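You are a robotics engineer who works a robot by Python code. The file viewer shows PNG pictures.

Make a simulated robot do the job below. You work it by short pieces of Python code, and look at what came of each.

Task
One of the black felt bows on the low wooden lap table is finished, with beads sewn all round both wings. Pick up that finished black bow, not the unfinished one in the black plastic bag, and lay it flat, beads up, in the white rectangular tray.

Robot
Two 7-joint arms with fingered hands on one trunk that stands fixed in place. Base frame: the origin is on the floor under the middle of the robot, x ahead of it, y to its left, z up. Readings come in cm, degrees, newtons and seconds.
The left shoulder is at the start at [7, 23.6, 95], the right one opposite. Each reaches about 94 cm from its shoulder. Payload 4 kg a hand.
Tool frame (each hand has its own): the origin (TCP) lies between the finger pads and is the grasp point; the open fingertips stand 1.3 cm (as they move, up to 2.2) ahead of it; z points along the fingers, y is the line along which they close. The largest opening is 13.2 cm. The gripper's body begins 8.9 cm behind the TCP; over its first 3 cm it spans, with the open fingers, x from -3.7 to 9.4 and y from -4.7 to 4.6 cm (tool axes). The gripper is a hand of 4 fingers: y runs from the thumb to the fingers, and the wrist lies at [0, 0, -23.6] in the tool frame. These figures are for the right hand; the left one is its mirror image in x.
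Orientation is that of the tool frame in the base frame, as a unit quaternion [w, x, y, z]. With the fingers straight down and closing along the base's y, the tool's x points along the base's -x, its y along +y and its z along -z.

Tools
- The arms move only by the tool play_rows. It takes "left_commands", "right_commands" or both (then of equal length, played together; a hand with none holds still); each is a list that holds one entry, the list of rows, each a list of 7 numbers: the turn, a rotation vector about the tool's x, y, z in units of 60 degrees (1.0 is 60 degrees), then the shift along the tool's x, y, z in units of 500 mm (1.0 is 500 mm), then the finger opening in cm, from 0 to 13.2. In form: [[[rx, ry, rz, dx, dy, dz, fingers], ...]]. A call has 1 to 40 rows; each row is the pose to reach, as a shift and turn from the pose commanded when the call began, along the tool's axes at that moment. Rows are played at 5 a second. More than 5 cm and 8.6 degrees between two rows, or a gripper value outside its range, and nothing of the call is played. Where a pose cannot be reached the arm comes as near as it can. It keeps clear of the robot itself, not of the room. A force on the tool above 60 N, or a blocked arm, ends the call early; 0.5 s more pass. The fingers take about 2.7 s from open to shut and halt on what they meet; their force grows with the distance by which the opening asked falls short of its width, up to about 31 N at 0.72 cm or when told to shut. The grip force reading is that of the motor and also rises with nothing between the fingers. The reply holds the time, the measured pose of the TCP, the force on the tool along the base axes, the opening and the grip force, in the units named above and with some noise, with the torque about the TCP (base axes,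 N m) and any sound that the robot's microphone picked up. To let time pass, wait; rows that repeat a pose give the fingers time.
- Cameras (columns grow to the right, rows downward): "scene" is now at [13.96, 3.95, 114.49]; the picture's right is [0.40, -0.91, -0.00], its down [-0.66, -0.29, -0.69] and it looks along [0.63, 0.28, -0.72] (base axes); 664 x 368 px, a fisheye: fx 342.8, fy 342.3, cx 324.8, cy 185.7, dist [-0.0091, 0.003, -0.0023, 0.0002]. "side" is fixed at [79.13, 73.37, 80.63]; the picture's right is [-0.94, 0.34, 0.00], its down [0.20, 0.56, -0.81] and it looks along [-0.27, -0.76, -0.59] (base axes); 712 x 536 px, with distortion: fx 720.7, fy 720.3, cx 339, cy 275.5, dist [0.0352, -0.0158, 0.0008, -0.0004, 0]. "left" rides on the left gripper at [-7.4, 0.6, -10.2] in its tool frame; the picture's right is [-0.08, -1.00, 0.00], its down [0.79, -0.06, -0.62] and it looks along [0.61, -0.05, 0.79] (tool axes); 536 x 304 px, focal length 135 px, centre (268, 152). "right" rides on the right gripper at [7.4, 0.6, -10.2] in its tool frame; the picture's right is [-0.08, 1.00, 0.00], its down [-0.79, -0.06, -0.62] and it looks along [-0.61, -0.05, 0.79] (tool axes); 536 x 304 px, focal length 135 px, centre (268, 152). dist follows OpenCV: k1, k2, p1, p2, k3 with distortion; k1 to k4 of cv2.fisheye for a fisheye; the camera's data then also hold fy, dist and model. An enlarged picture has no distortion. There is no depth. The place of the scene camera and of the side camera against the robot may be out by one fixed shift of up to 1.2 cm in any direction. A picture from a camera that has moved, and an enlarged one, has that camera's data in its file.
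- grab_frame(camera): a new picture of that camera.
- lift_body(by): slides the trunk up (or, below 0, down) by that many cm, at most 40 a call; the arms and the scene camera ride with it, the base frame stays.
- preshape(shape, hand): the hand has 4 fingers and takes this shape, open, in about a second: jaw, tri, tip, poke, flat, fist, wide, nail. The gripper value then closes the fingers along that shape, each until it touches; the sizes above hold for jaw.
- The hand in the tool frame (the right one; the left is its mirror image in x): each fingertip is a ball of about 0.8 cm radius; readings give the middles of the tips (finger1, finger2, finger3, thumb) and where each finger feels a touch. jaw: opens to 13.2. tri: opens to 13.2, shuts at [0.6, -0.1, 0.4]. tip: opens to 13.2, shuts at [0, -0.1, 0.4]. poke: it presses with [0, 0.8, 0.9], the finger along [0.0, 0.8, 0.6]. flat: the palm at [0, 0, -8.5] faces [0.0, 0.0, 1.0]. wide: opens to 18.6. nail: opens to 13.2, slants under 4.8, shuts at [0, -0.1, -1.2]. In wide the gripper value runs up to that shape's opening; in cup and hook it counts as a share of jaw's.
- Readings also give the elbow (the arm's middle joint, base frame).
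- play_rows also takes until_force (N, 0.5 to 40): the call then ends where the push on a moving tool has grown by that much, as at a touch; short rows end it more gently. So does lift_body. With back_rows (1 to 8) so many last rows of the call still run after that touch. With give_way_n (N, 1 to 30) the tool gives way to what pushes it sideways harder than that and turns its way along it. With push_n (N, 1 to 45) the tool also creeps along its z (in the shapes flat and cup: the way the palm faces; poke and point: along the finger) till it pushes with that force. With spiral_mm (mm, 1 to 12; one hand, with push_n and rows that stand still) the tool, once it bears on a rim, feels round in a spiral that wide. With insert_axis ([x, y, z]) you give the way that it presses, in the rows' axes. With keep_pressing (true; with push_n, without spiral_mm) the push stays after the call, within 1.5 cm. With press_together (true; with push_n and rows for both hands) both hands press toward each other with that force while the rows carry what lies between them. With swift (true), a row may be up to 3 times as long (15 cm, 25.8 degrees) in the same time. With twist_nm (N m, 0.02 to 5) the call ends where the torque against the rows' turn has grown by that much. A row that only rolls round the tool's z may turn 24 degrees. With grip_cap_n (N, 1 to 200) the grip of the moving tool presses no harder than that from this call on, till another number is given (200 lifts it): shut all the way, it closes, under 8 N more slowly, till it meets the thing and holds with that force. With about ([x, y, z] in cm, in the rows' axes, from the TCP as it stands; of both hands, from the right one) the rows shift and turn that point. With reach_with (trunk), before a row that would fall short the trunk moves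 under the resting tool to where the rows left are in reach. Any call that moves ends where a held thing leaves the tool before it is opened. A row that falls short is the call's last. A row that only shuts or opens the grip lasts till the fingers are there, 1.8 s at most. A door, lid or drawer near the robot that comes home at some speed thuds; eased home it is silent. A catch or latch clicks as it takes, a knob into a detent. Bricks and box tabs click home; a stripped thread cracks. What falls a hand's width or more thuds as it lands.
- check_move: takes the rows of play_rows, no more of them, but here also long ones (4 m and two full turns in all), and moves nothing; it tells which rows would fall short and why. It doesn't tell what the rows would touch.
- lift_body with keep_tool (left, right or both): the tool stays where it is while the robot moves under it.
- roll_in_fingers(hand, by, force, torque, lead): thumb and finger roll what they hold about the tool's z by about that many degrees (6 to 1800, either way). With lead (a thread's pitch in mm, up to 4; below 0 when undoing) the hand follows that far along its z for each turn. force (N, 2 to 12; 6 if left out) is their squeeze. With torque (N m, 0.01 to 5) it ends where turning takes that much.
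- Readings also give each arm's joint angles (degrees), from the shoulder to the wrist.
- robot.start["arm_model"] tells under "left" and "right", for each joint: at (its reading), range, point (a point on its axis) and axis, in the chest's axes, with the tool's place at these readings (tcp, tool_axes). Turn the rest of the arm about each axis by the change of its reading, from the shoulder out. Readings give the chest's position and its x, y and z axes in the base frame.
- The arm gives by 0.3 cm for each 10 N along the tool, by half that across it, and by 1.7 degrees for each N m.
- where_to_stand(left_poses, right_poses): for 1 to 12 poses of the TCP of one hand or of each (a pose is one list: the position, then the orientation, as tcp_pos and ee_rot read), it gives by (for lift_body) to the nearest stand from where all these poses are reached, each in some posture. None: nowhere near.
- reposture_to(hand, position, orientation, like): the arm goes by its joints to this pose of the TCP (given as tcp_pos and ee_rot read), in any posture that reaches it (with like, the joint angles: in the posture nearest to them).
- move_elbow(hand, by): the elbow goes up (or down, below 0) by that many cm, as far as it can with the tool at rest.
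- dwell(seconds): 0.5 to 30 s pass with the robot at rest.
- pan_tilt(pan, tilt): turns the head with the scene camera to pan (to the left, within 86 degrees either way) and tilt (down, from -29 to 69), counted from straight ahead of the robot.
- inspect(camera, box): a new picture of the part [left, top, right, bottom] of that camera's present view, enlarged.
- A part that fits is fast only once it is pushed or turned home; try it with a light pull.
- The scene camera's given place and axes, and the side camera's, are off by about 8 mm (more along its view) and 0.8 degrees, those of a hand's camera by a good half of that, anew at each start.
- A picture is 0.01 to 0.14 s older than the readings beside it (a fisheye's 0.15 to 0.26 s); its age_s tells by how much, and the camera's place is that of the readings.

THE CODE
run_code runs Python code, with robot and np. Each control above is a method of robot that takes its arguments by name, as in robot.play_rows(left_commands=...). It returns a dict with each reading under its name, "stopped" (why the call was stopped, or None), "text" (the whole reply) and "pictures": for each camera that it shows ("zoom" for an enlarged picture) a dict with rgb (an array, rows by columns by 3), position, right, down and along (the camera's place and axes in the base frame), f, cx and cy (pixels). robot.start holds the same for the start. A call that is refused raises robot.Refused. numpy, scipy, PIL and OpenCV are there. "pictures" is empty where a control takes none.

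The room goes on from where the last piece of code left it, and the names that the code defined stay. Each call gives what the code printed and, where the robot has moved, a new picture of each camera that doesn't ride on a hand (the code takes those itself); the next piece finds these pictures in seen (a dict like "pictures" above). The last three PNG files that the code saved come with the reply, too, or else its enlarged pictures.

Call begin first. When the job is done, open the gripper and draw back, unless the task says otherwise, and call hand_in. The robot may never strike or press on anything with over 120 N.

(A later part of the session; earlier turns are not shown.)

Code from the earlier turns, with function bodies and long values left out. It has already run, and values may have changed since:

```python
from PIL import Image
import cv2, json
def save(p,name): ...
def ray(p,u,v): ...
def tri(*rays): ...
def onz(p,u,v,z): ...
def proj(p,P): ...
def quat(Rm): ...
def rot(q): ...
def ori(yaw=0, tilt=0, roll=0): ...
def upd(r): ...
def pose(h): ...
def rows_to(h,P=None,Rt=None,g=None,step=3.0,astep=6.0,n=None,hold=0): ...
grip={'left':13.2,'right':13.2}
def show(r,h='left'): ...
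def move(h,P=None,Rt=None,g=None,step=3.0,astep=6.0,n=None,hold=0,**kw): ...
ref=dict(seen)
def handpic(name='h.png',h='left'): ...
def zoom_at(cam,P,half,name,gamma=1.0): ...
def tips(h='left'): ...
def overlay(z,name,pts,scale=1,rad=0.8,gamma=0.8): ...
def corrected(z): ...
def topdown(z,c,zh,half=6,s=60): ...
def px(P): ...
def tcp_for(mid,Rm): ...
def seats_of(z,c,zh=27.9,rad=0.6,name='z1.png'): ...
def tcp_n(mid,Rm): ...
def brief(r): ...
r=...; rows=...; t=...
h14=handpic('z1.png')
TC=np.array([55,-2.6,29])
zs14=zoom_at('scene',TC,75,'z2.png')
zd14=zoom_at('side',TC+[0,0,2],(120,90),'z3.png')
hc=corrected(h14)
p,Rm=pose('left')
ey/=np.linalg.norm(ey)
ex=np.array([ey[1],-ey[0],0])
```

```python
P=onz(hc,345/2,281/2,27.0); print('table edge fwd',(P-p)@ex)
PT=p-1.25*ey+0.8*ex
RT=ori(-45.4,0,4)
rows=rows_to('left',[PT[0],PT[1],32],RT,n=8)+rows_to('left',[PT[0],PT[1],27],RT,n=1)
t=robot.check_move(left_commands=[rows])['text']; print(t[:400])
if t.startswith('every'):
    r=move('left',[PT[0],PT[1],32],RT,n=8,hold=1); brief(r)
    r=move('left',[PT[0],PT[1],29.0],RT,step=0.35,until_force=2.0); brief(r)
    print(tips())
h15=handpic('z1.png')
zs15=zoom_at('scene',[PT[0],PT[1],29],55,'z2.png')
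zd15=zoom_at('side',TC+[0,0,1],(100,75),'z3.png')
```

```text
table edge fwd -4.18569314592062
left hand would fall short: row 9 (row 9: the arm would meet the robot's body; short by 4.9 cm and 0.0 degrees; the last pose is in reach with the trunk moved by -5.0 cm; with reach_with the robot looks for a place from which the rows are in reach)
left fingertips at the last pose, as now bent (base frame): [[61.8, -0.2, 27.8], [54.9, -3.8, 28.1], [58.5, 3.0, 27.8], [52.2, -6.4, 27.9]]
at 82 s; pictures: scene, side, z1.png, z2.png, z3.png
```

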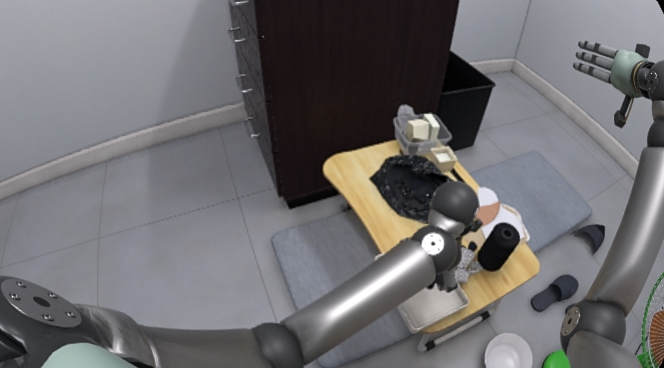

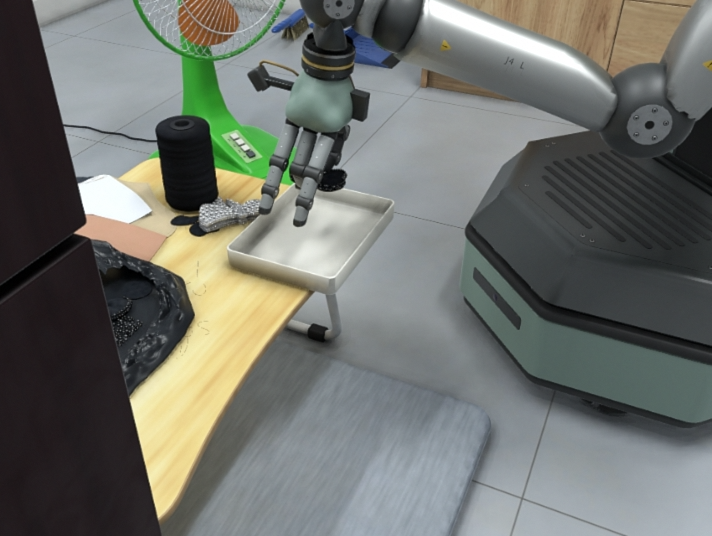

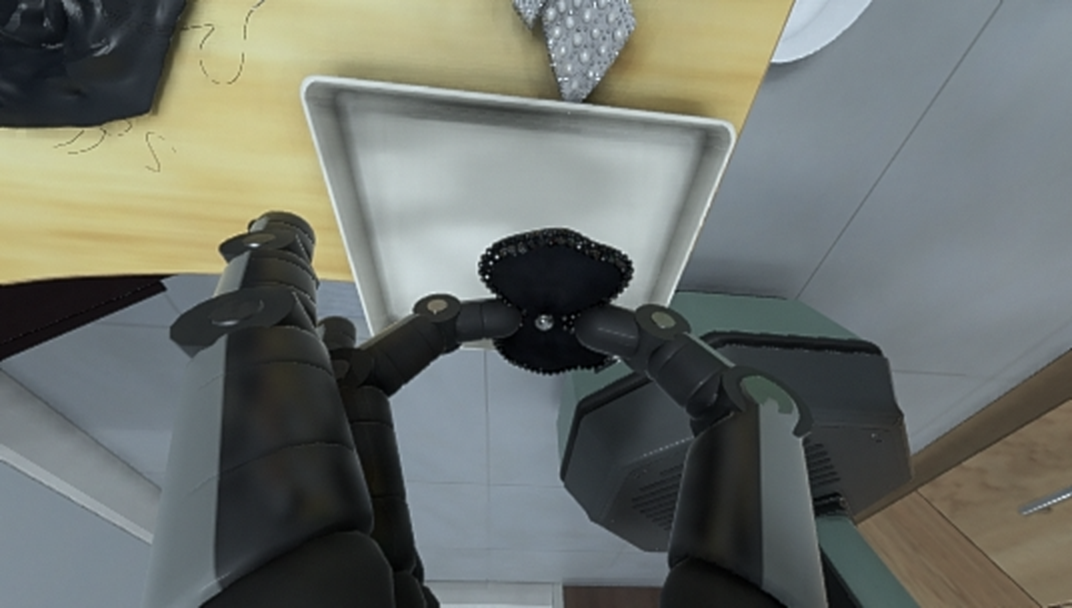

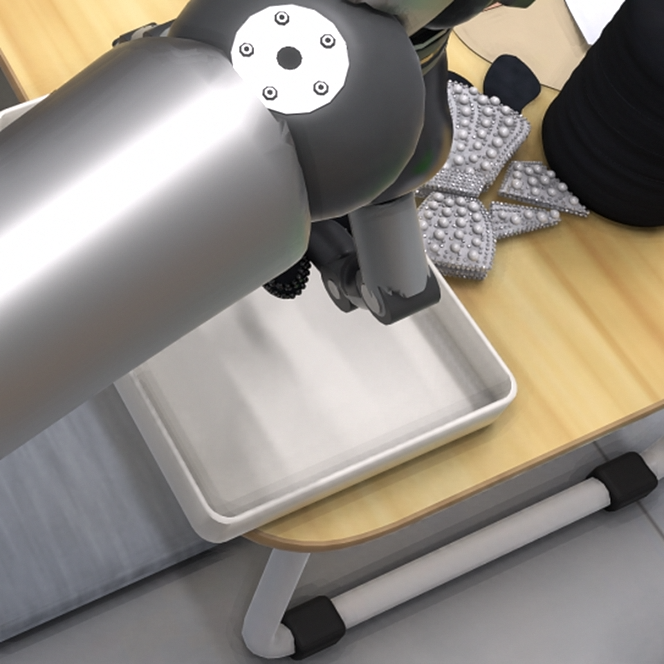

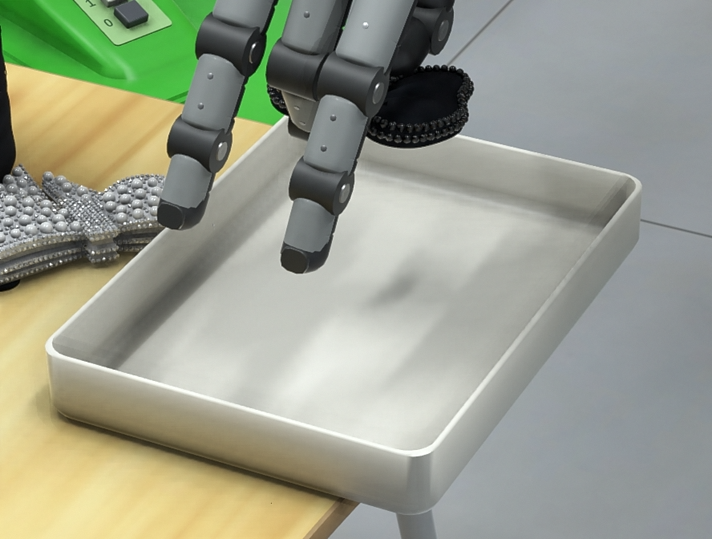

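```python
r=upd(robot.move_elbow(hand='left',by=3)); brief(r)
def chk():
    a=rows_to('left',[PT[0],PT[1],32],RT,n=8)
    for z in (31,30,29,28,27,26.7): a+=rows_to('left',[PT[0],PT[1],z],RT,n=1)
    t=robot.check_move(left_commands=[a])['text']; print(t[:400]); return t.startswith('every')
chk()
```

```text
None [54.15, -3.49, 35.24] 1.93 3.3 [None, [0.04, 1.27, -0.5], None, [-0.01, -1.61, -0.72]] [35.0, -5.5, -52.0, 78.5, 70.0, -114.8, 27.3] [28.36, 17.77, 51.13] [0.38, -0.08, 78.16]
left hand would fall short: row 10, 11, 12, 13, 14 (row 10: the arm would meet the robot's body; short by 0.6 cm and 0.0 degrees; the last pose is in reach with the trunk moved by -5.0 cm; with reach_with the robot looks for a place from which the rows are in reach)
left fingertips at the last pose, as now bent (base frame): [[61.8, -0.3, 27.5], [54.9, -3.9, 27.8], [58.5, 2.9, 27.5], [52.1, -6.5,
at 84 s; pictures: scene, side
```

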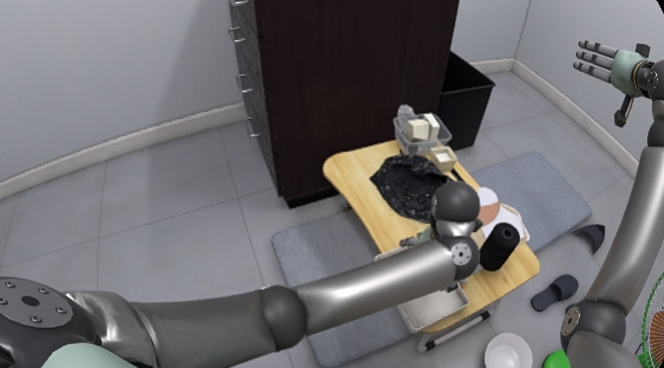

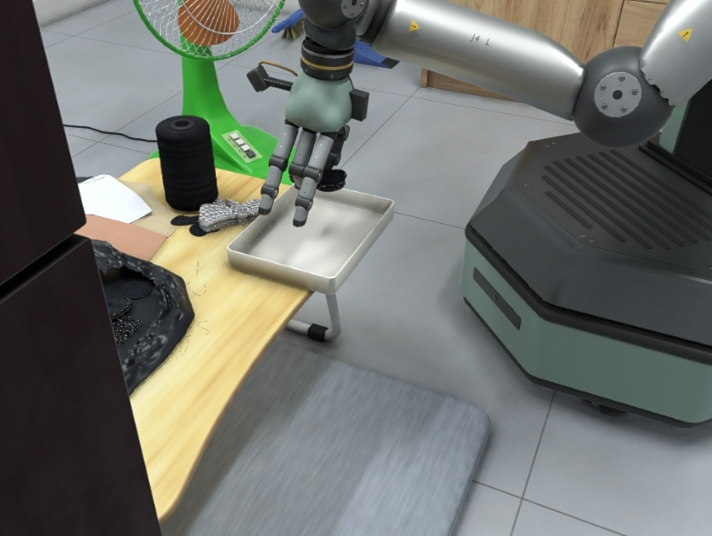

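```python
rows=rows_to('left',[PT[0],PT[1],33.0],RT,n=10)
t=robot.check_move(left_commands=[rows])['text']; print(t[:300])
if t.startswith('every'):
    r=move('left',[PT[0],PT[1],33.0],RT,n=10,hold=2); brief(r); print(PT,r['left_ee_rot'],quat(RT))
    if not r['stopped']:
        r=upd(robot.lift_body(by=-2.2,until_force=3)); brief(r)
print(tips())
h15=handpic('z1.png')
zs15=zoom_at('scene',[PT[0],PT[1],29],55,'z2.png')
zd15=zoom_at('side',TC+[0,0,1],(100,75),'z3.png')
```

```text
every row is in reach
left fingertips at the last pose, as now bent (base frame): [[61.8, -0.3, 33.8], [54.9, -3.8, 34.1], [58.5, 3.0, 33.8], [52.1, -6.5, 33.9]]
None [53.79, -4.87, 32.88] 1.88 3.6 [None, [-0.06, 1.25, -0.48], None, [-0.04, -1.66, -0.53]] [35.7, -9.6, -54.6, 70.7, 63.5, -111.6, 34.3] [28.26, 15.15, 51.95] [0.37, -0.09, 78.2]
[53.8  -4.97 35.27] [0.015, 0.385, 0.922, 0.031] [0.013467926651572757, 0.385670958790167, 0.9219761041782946, 0.03219611501090981]
None [53.68, -4.93, 30.7] 1.89 3.2 [None, [0.01, 1.25, -0.52], None, [-0.04, -1.55, -0.59]] [35.0, -9.6, -53.4, 71.4, 60.8, -110.9, 36.2] [28.13, 15.38, 49.3] [0.37, -0.09, 76.11]
[[61.68 -0.28 31.8 ]
 [54.86 -3.71 31.82]
 [58.48  2.99 31.58]
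 [52.17 -6.4  31.81]]
at 89 s; pictures: scene, side, z1.png, z2.png, z3.png
```

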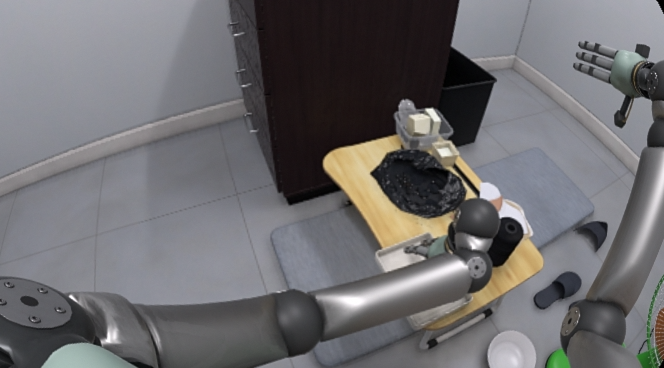

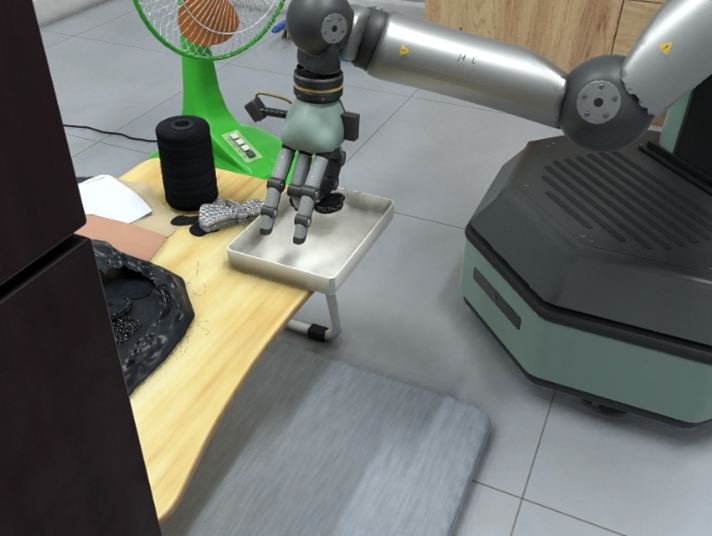

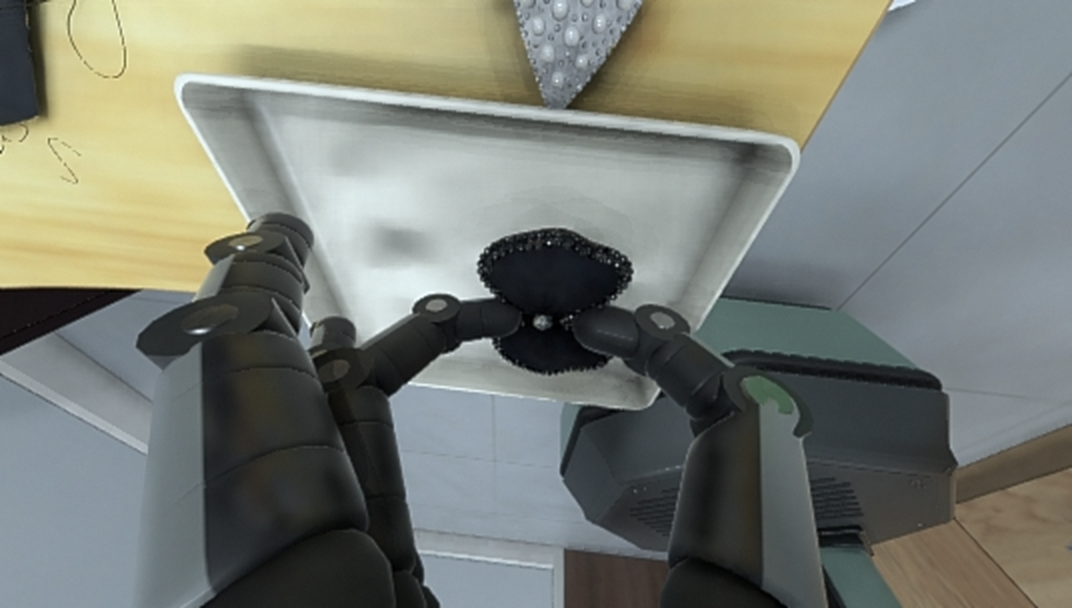

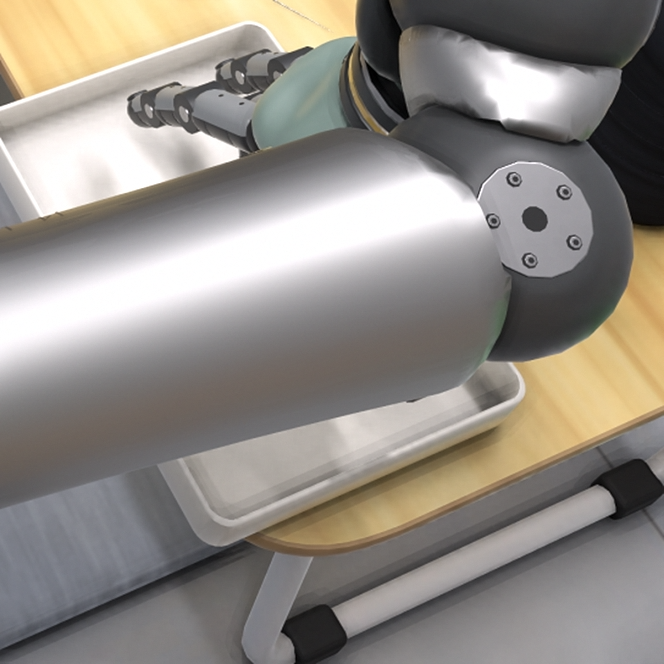

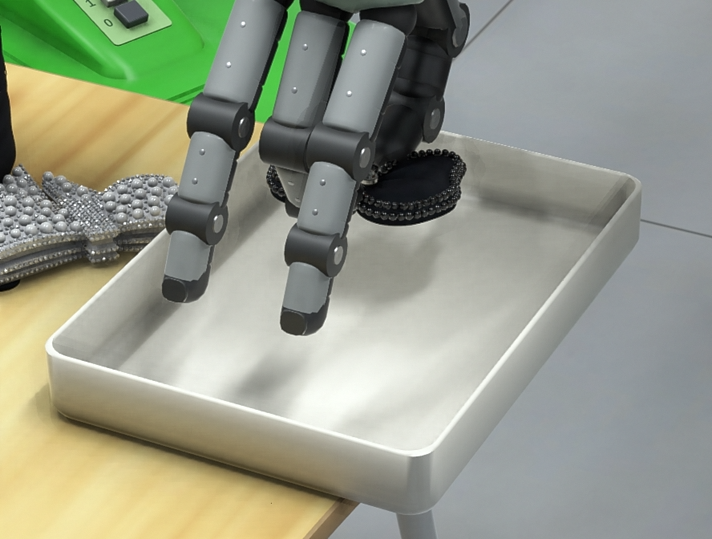

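```python
hc=corrected(h15); p,Rm=pose('left')
for n,uv in dict(l1=(182,100),l2=(246,210),r1=(792,165),r2=(700,315),f1=(210,84),f2=(770,142),n=(520,393)).items():
    P=onz(hc,uv[0]/2,uv[1]/2,30.1); print(n,P,'fwd %.2f left %.2f'%((P-p)@ex,(P-p)@ey))
r=upd(robot.lift_body(by=-2.4,until_force=2.5)); brief(r)
p,Rm=pose('left')
a=rows_to('left',[p[0],p[1],26.8],Rm,n=8); print(robot.check_move(left_commands=[a])['text'][:300])
h16=handpic('z1.png')
zd16=zoom_at('side',TC+[0,0,0],(80,60),'z3.png')
```

```text
l1 [67.51 -0.42 30.1 ] fwd 6.56 left 12.99
l2 [64.86  2.25 30.1 ] fwd 2.80 left 12.99
r1 [ 52.56 -15.06  30.1 ] fwd 6.39 left -7.94
r2 [ 47.93 -10.22  30.1 ] fwd -0.31 left -7.81
f1 [66.94 -1.72 30.1 ] fwd 7.09 left 11.66
f2 [ 53.75 -14.7   30.1 ] fwd 6.97 left -6.85
n [48.31  1.55 30.1 ] fwd -8.38 left 0.77
None [53.76, -4.95, 28.24] 1.89 3.1 [None, [0.06, 1.3, -0.53], None, [-0.01, -1.65, -0.56]] [34.9, -9.8, -53.4, 71.0, 61.2, -110.5, 35.6] [27.98, 15.18, 46.98] [0.22, -0.14, 73.72]
every row is in reach
left fingertips at the last pose, as now bent (base frame): [[61.7, -0.3, 27.9], [54.8, -3.8, 28.0], [58.5, 3.0, 27.7], [52.1, -6.5, 27.9]]
at 91 s; pictures: scene, side, z1.png, z3.png
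```

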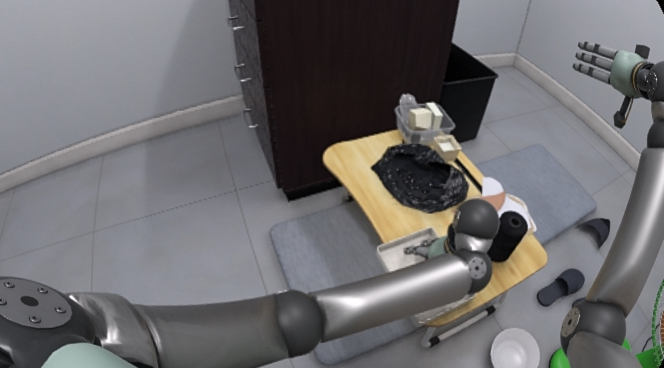

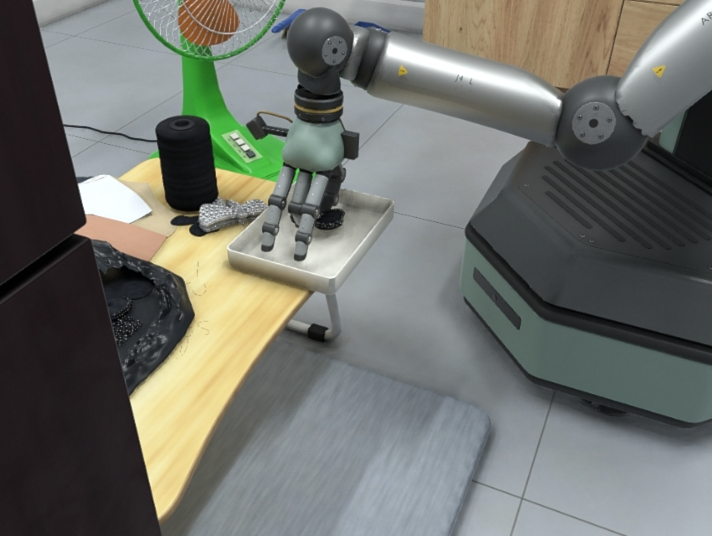

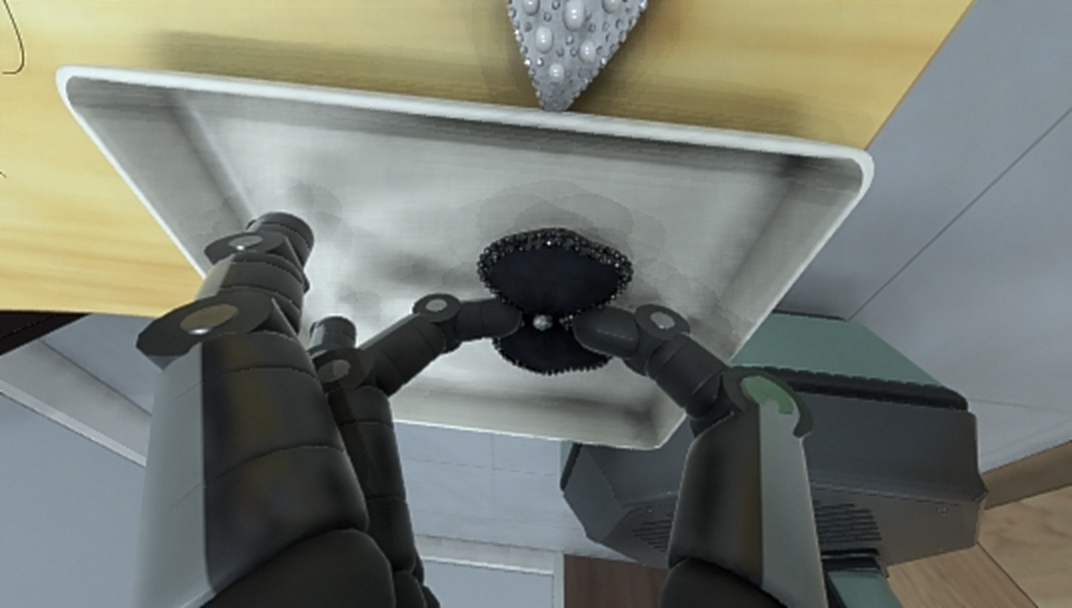

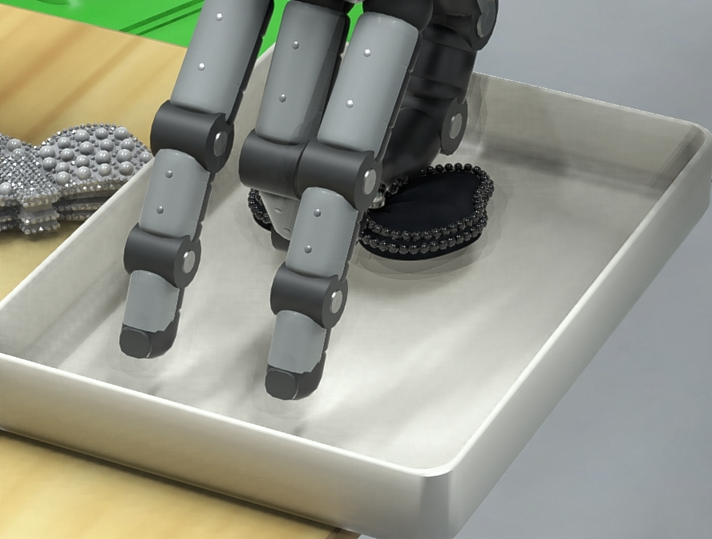

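```python
p,Rm=pose('left'); q=p+0.6*ey
r=move('left',q,Rm,step=0.2,until_force=2.0); brief(r)
p,Rm=pose('left')
r=move('left',[p[0],p[1],26.85],Rm,step=0.08,until_force=1.5); brief(r); print(r['left_ft_force']); print(tips())
p,Rm=pose('left')
zh17=zoom_at('left',p+[0,0,0.8],(110,62),'z1.png',0.8)
zd17=zoom_at('side',TC+[0,0,0],(80,60),'z3.png')
```

```text
None [54.06, -4.55, 28.27] 1.89 2.9 [None, [0.16, 1.3, -0.52], None, [-0.03, -1.59, -0.58]] [34.9, -9.8, -52.4, 70.5, 60.9, -110.1, 35.0] [27.84, 15.33, 47.06] [0.22, -0.15, 73.72]
stopped in row 17 (left hand): the force on the tool changed by as much as was asked; the commanded pose now lies on the row's line, as far along as the tool got [54.15, -4.46, 27.16] 2.0 2.8 [None, [0.02, 1.14, -0.49], None, [-0.1, -1.7, -0.83]] [33.8, -10.7, -51.0, 69.1, 60.6, -107.9, 34.2] [27.3, 14.47, 46.89] [0.21, -0.15, 73.72]
[-0.7, 0.1, 0.8]
[[62.19  0.29 28.26]
 [55.23 -3.4  28.37]
 [59.05  3.57 28.22]
 [52.65 -5.95 28.33]]
at 96 s; pictures: scene, side, z1.png, z3.png
```

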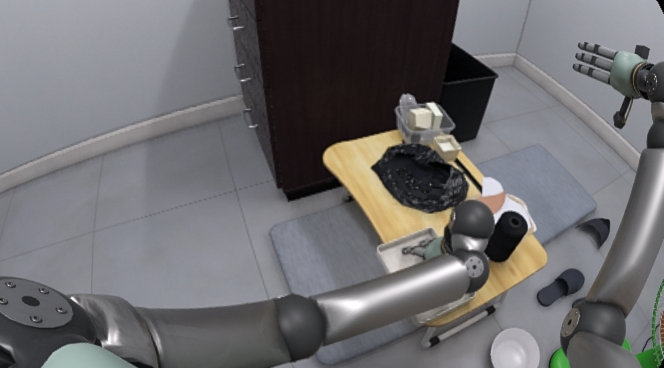

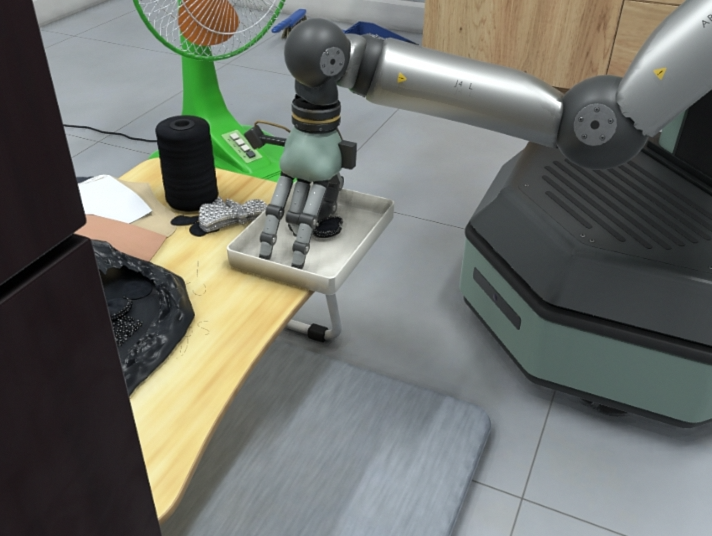

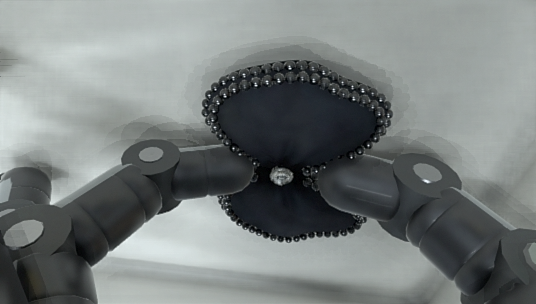

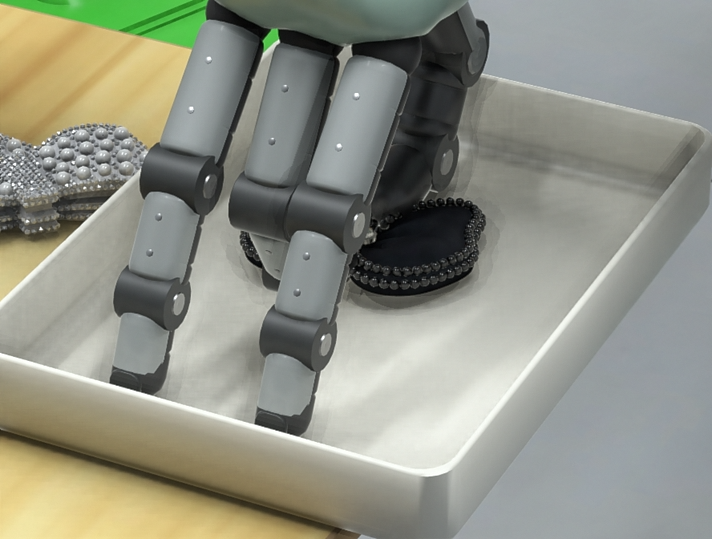

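```python
rows=[[0,0,0,0,0,-0.1/50*min(1,(i+1)/4),g] for i,g in enumerate((1.6,2.0,2.4,2.8,3.2,3.6,4.0,4.4,4.4,4.4))]
r=upd(robot.play_rows(left_commands=[rows])); grip['left']=4.4; brief(r); print(r['left_ft_force'],r['left_fingertips'])
p,Rm=pose('left')
zh18=zoom_at('left',p+[0,0,0.8],(110,62),'z1.png',0.8)
zd18=zoom_at('side',TC+[0,0,0],(80,60),'z3.png')
```

```text
None [54.11, -4.53, 27.36] 4.63 0.1 [None, None, None, [-0.01, -3.34, -0.28]] [33.9, -10.5, -51.2, 69.4, 60.7, -108.2, 34.4] [27.35, 14.84, 46.9] [0.22, -0.15, 73.72]
[-0.3, 0.6, -0.5] [[-2.34, 10.22, -1.17], [0.06, 3.01, -1.17], [2.27, 10.0, -0.92], [-0.05, -3.41, -1.26]]
at 100 s; pictures: scene, side, z1.png, z3.png
```

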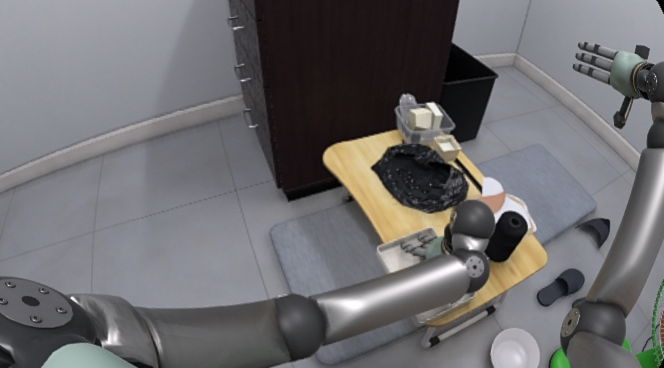

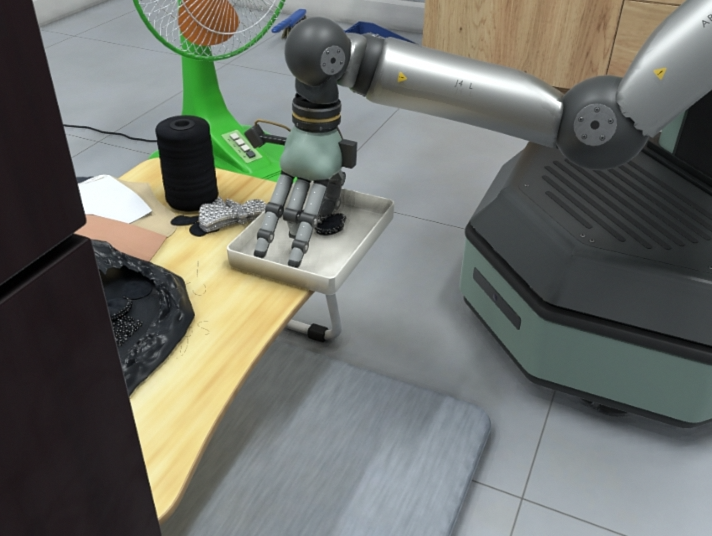

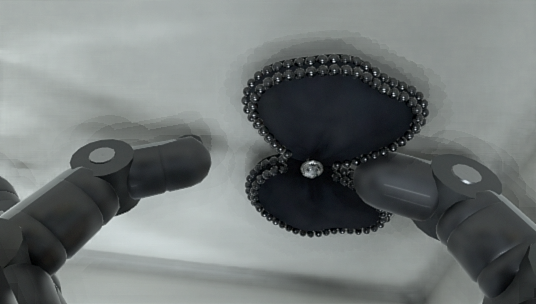

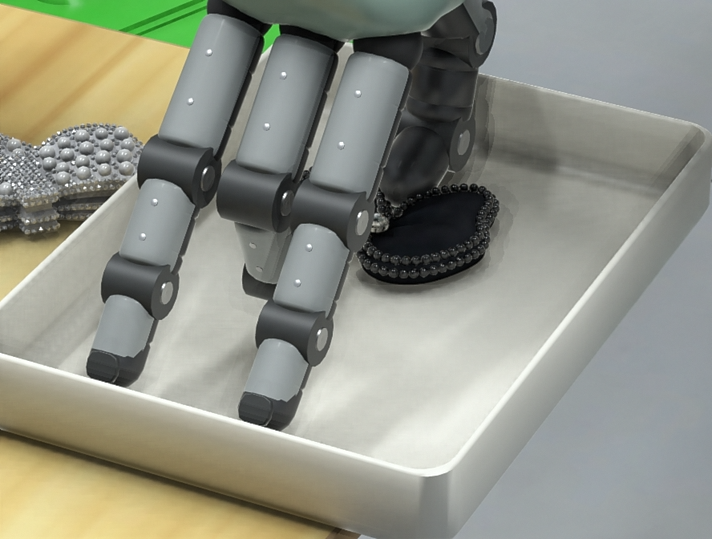

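```python
p,Rm=pose('left'); T=tips(); print(T, p+Rm.apply([-0.01,-3.34,-0.28]))
zh19=zoom_at('left',T[3]+0.8*ey,(48,27),'z1.png',0.55)
zd19=zoom_at('side',T[3]+0.8*ey,(45,34),'z2.png',0.6)
zr19=zoom_at('right',T[3],(45,26),'z3.png',0.7)
r=upd(robot.dwell(seconds=0.6)); brief(r); print(r['left_ft_force'])
```

```text
[[62.94  0.92 29.24]
 [56.14 -2.43 28.73]
 [59.56  4.06 28.96]
 [51.66 -7.02 28.38]] [51.73 -6.89 27.41]
None [54.11, -4.53, 27.36] 4.63 0.2 [None, None, None, [0.02, -3.29, -0.32]] [33.9, -10.5, -51.2, 69.4, 60.7, -108.2, 34.4] [27.35, 14.84, 46.9] [0.22, -0.15, 73.72]
[0.0, -0.6, 0.1]
at 100 s; pictures: scene, side, z1.png, z2.png, z3.png
```

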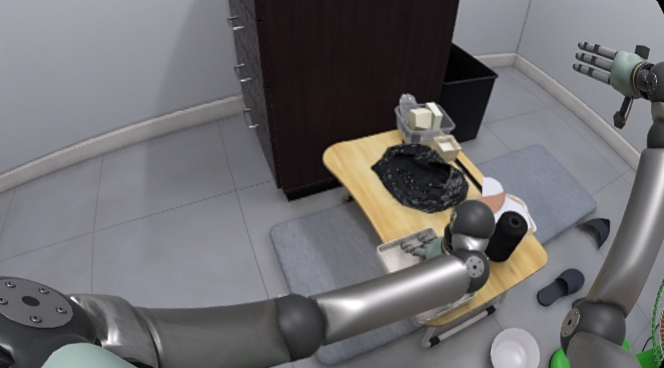

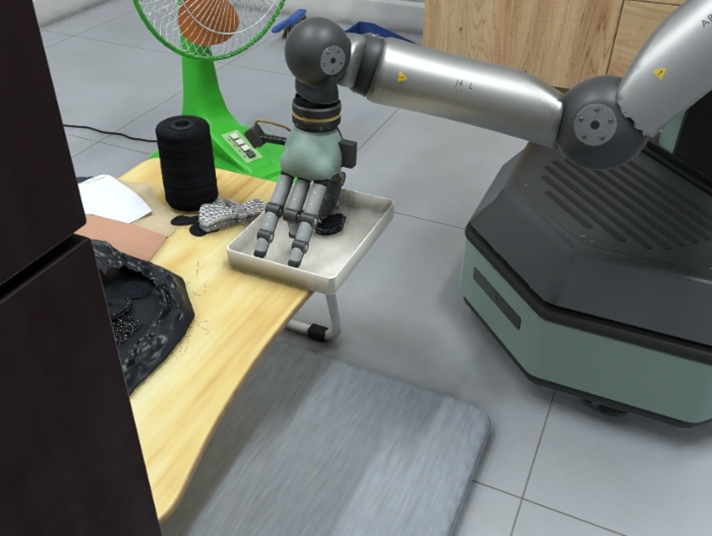

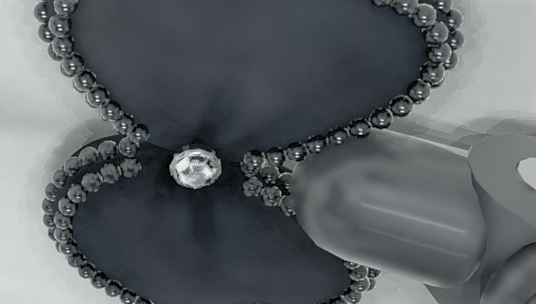

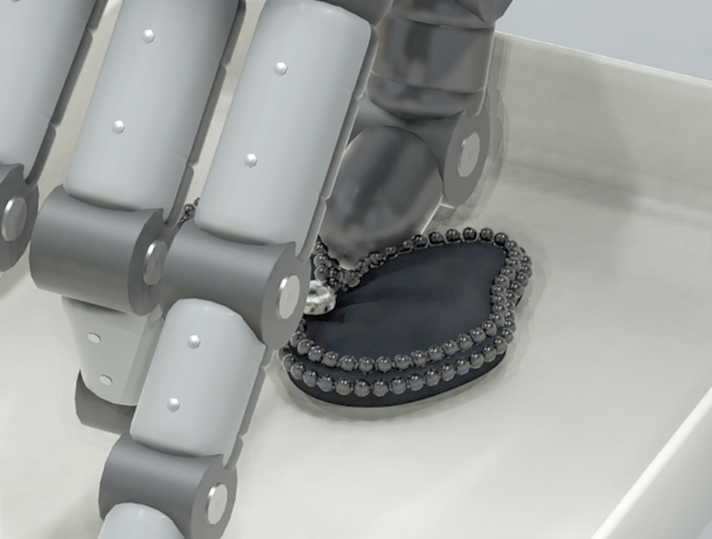

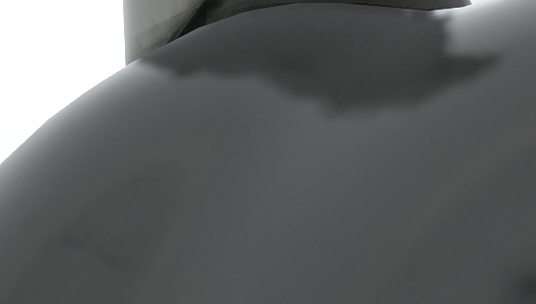

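```python
p,Rm=pose('left')
r=move('left',p-0.5*ey+[0,0,0.5],Rm,n=6,hold=2); brief(r); print(r['left_ft_force'])
zh20=zoom_at('left',T[3]+1.5*ey,(80,45),'z1.png',0.6)
zd20=zoom_at('side',T[3]+0.8*ey,(45,34),'z2.png',0.6)
```

```text
None [53.87, -4.91, 27.8] 4.22 0.1 None [34.3, -10.2, -52.5, 70.2, 60.8, -109.3, 35.3] [27.6, 15.03, 46.82] [0.22, -0.15, 73.72]
[0.8, -0.4, 0.0]
at 102 s; pictures: scene, side, z1.png, z2.png
```

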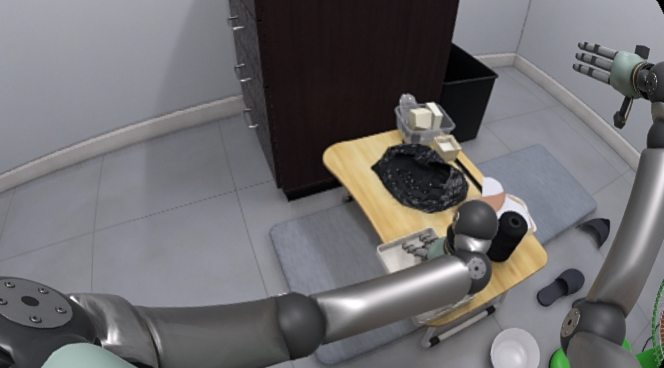

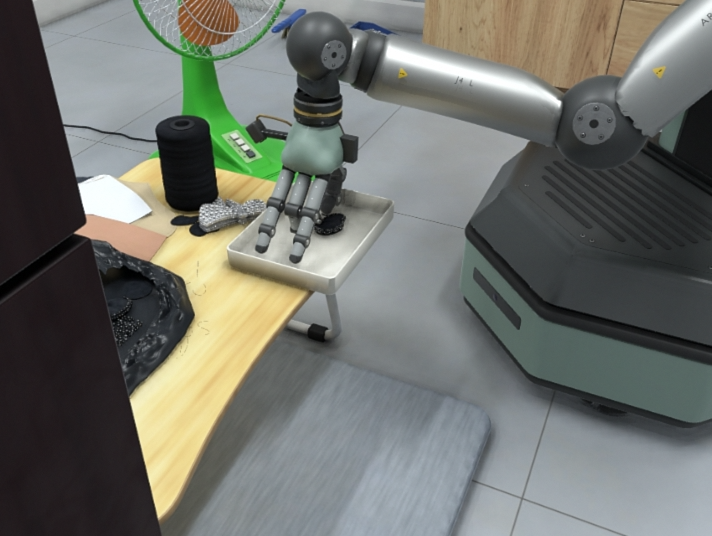

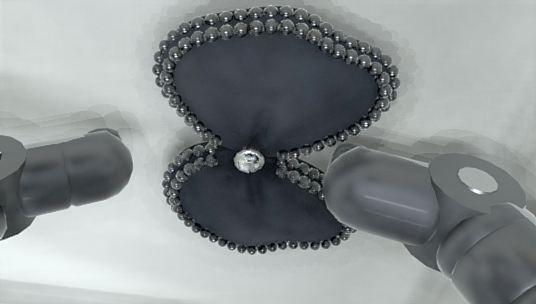

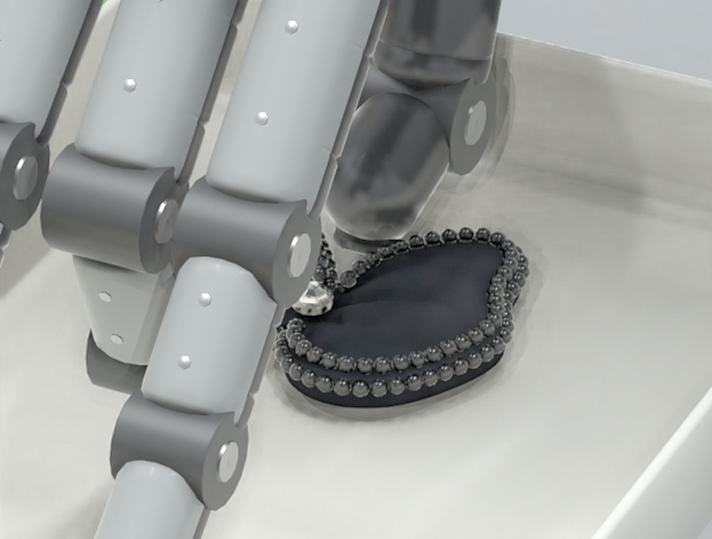

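```python
p,Rm=pose('left')
r=move('left',p+[0,0,1.5],Rm,n=8); brief(r)
r=upd(robot.lift_body(by=14)); brief(r)
p,Rm=pose('left')
zh21=zoom_at('left',[52.8,-5.7,27.8],(70,40),'z1.png',0.8)
rows=rows_to('left',[50,25,48],ori(-10,15),n=16)
t=robot.check_move(left_commands=[rows])['text']; print(t[:300])
if t.startswith('every'):
    r=move('left',[50,25,48],ori(-10,15),n=16,hold=1); brief(r)
zs22=zoom_at('scene',[54,-4,28],55,'z2.png')
zd22=zoom_at('side',TC,(100,75),'z3.png')
```

```text
None [53.65, -4.86, 29.36] 4.22 0.0 None [35.9, -9.1, -54.0, 72.1, 60.6, -112.3, 36.7] [28.23, 15.12, 47.44] [0.22, -0.15, 73.72]
None [53.74, -5.03, 43.21] 4.22 0.1 None [36.2, -8.8, -54.7, 72.5, 61.2, -113.1, 36.6] [28.75, 15.31, 61.74] [0.31, -0.06, 87.57]
every row is in reach
left fingertips at the last pose, as now bent (base frame): [[53.8, 34.9, 49.9], [50.4, 28.1, 49.2], [49.4, 35.4, 48.5], [49.2, 22.0, 49.3]]
None [50.15, 25.2, 48.02] 4.22 0.1 None [11.3, 23.0, -23.4, 117.5, 60.0, -115.4, 49.6] [16.37, 35.85, 56.63] [0.29, -0.02, 87.87]
at 111 s; pictures: scene, side, z1.png, z2.png, z3.png
```

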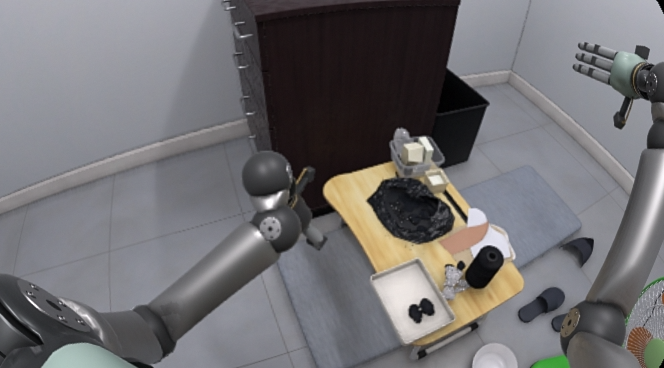

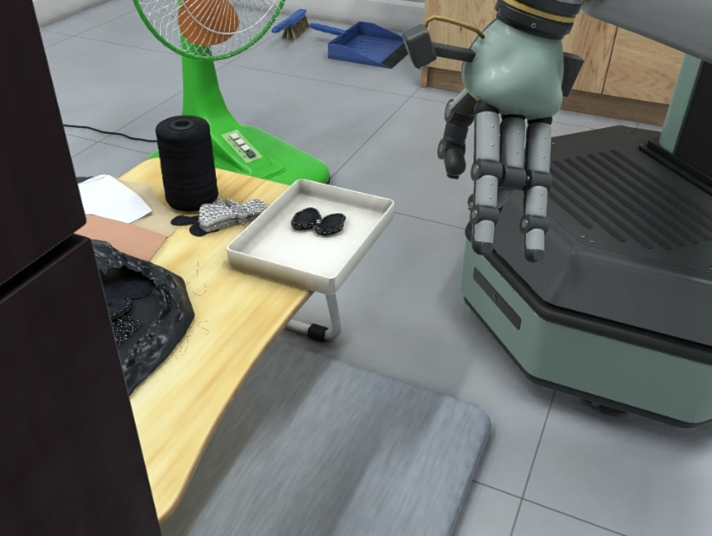

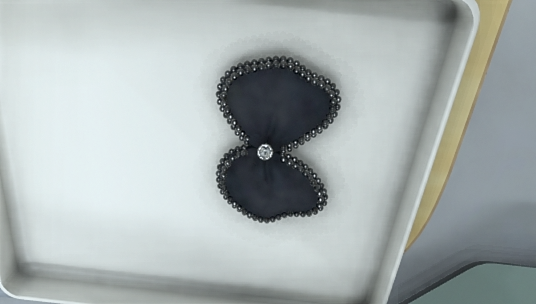

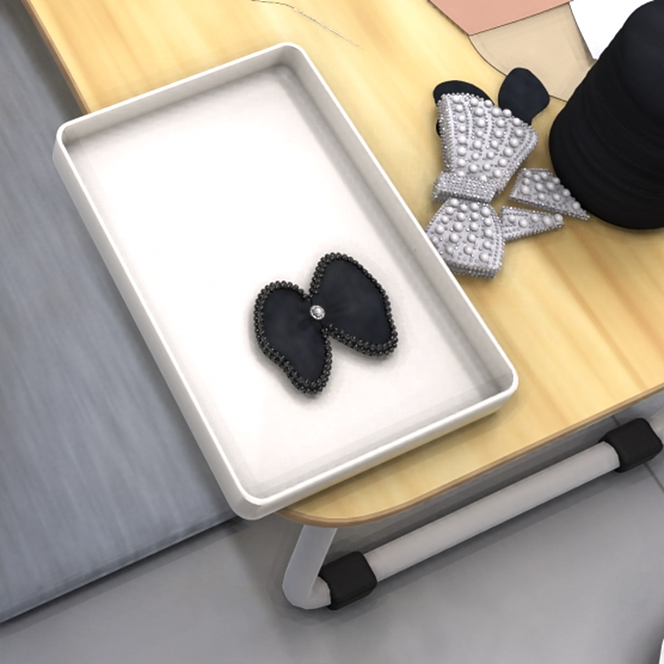

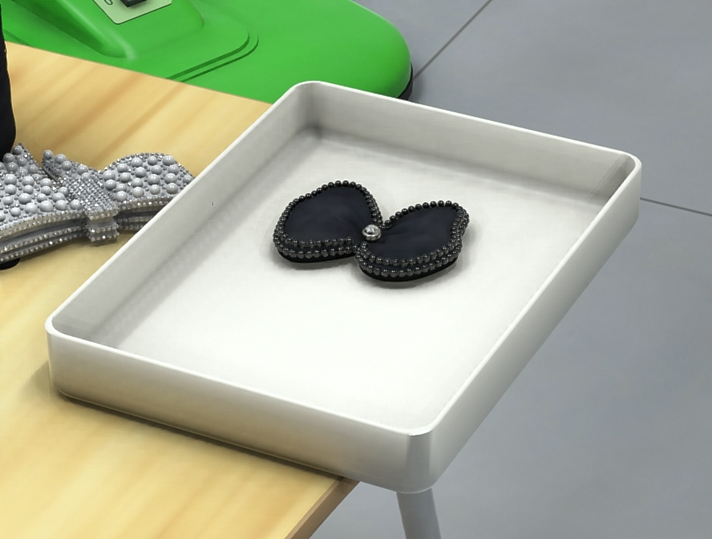

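```python
r=upd(robot.preshape(shape='jaw',hand='left')); grip['left']=13.2
r=upd(robot.dwell(seconds=2)); brief(r)
now=robot.grab_frame(camera='side')['pictures']['side']['rgb'].astype(float)
old=ref['side']['rgb'].astype(float)
d=np.abs(cv2.GaussianBlur(now,(3,3),0)-cv2.GaussianBlur(old,(3,3),0)).mean(-1)
Image.fromarray(np.clip(d*4,0,255).astype('uint8')).save('z1.png')
zs23=zoom_at('scene',[78,2,28],105,'z2.png',0.9)
```

```text
None [50.15, 25.19, 48.02] 13.15 0.0 None [11.3, 23.0, -23.4, 117.5, 60.0, -115.4, 49.6] [16.37, 35.85, 56.63] [0.29, -0.02, 87.87]
at 113 s; pictures: scene, side, z1.png, z2.png
```

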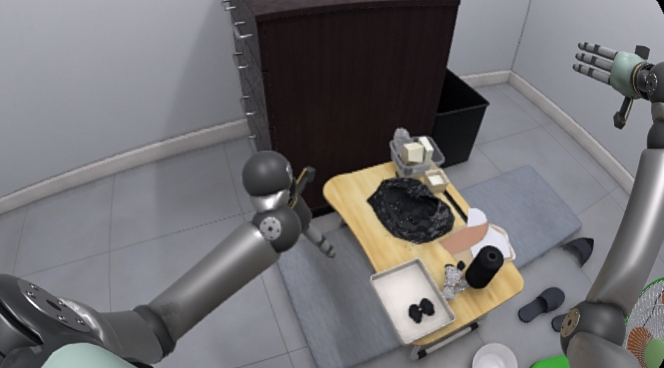

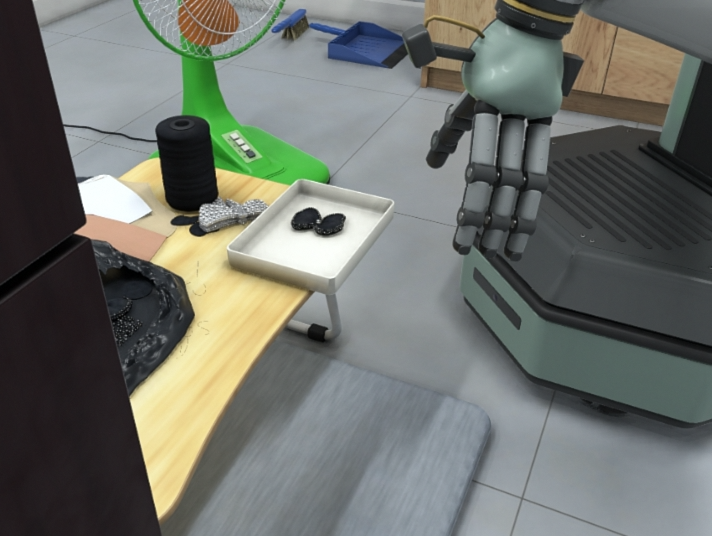

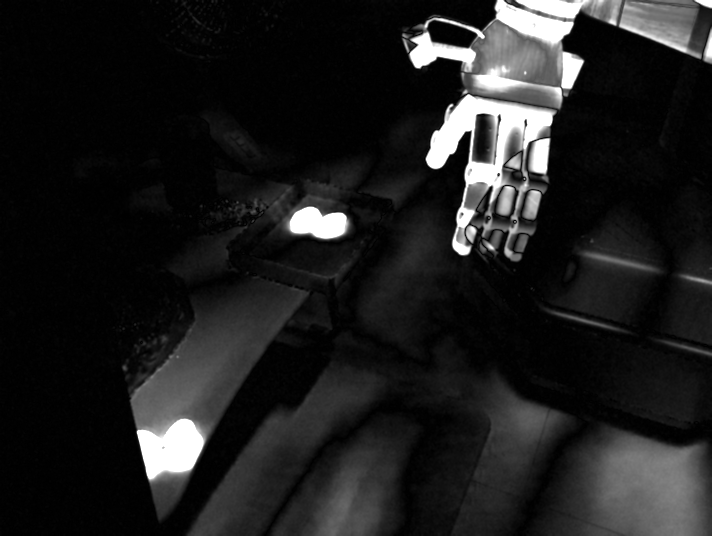

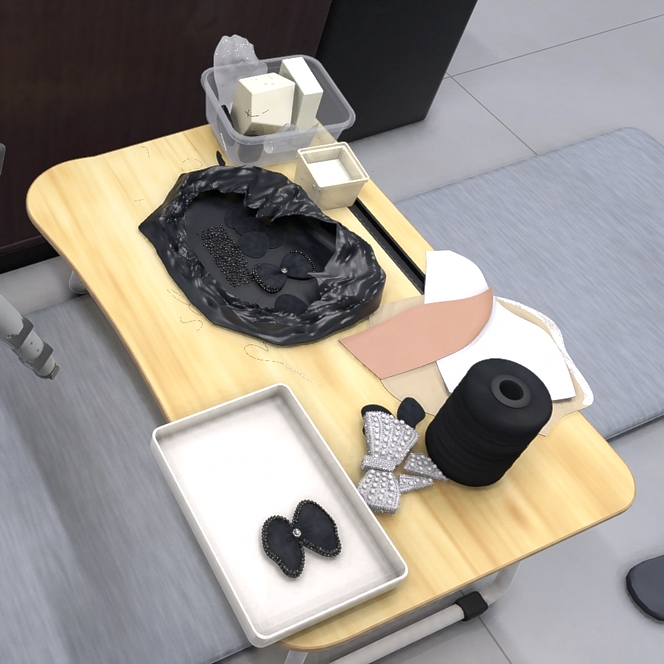

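Request:
hand_in()

```text
Handed in.
```

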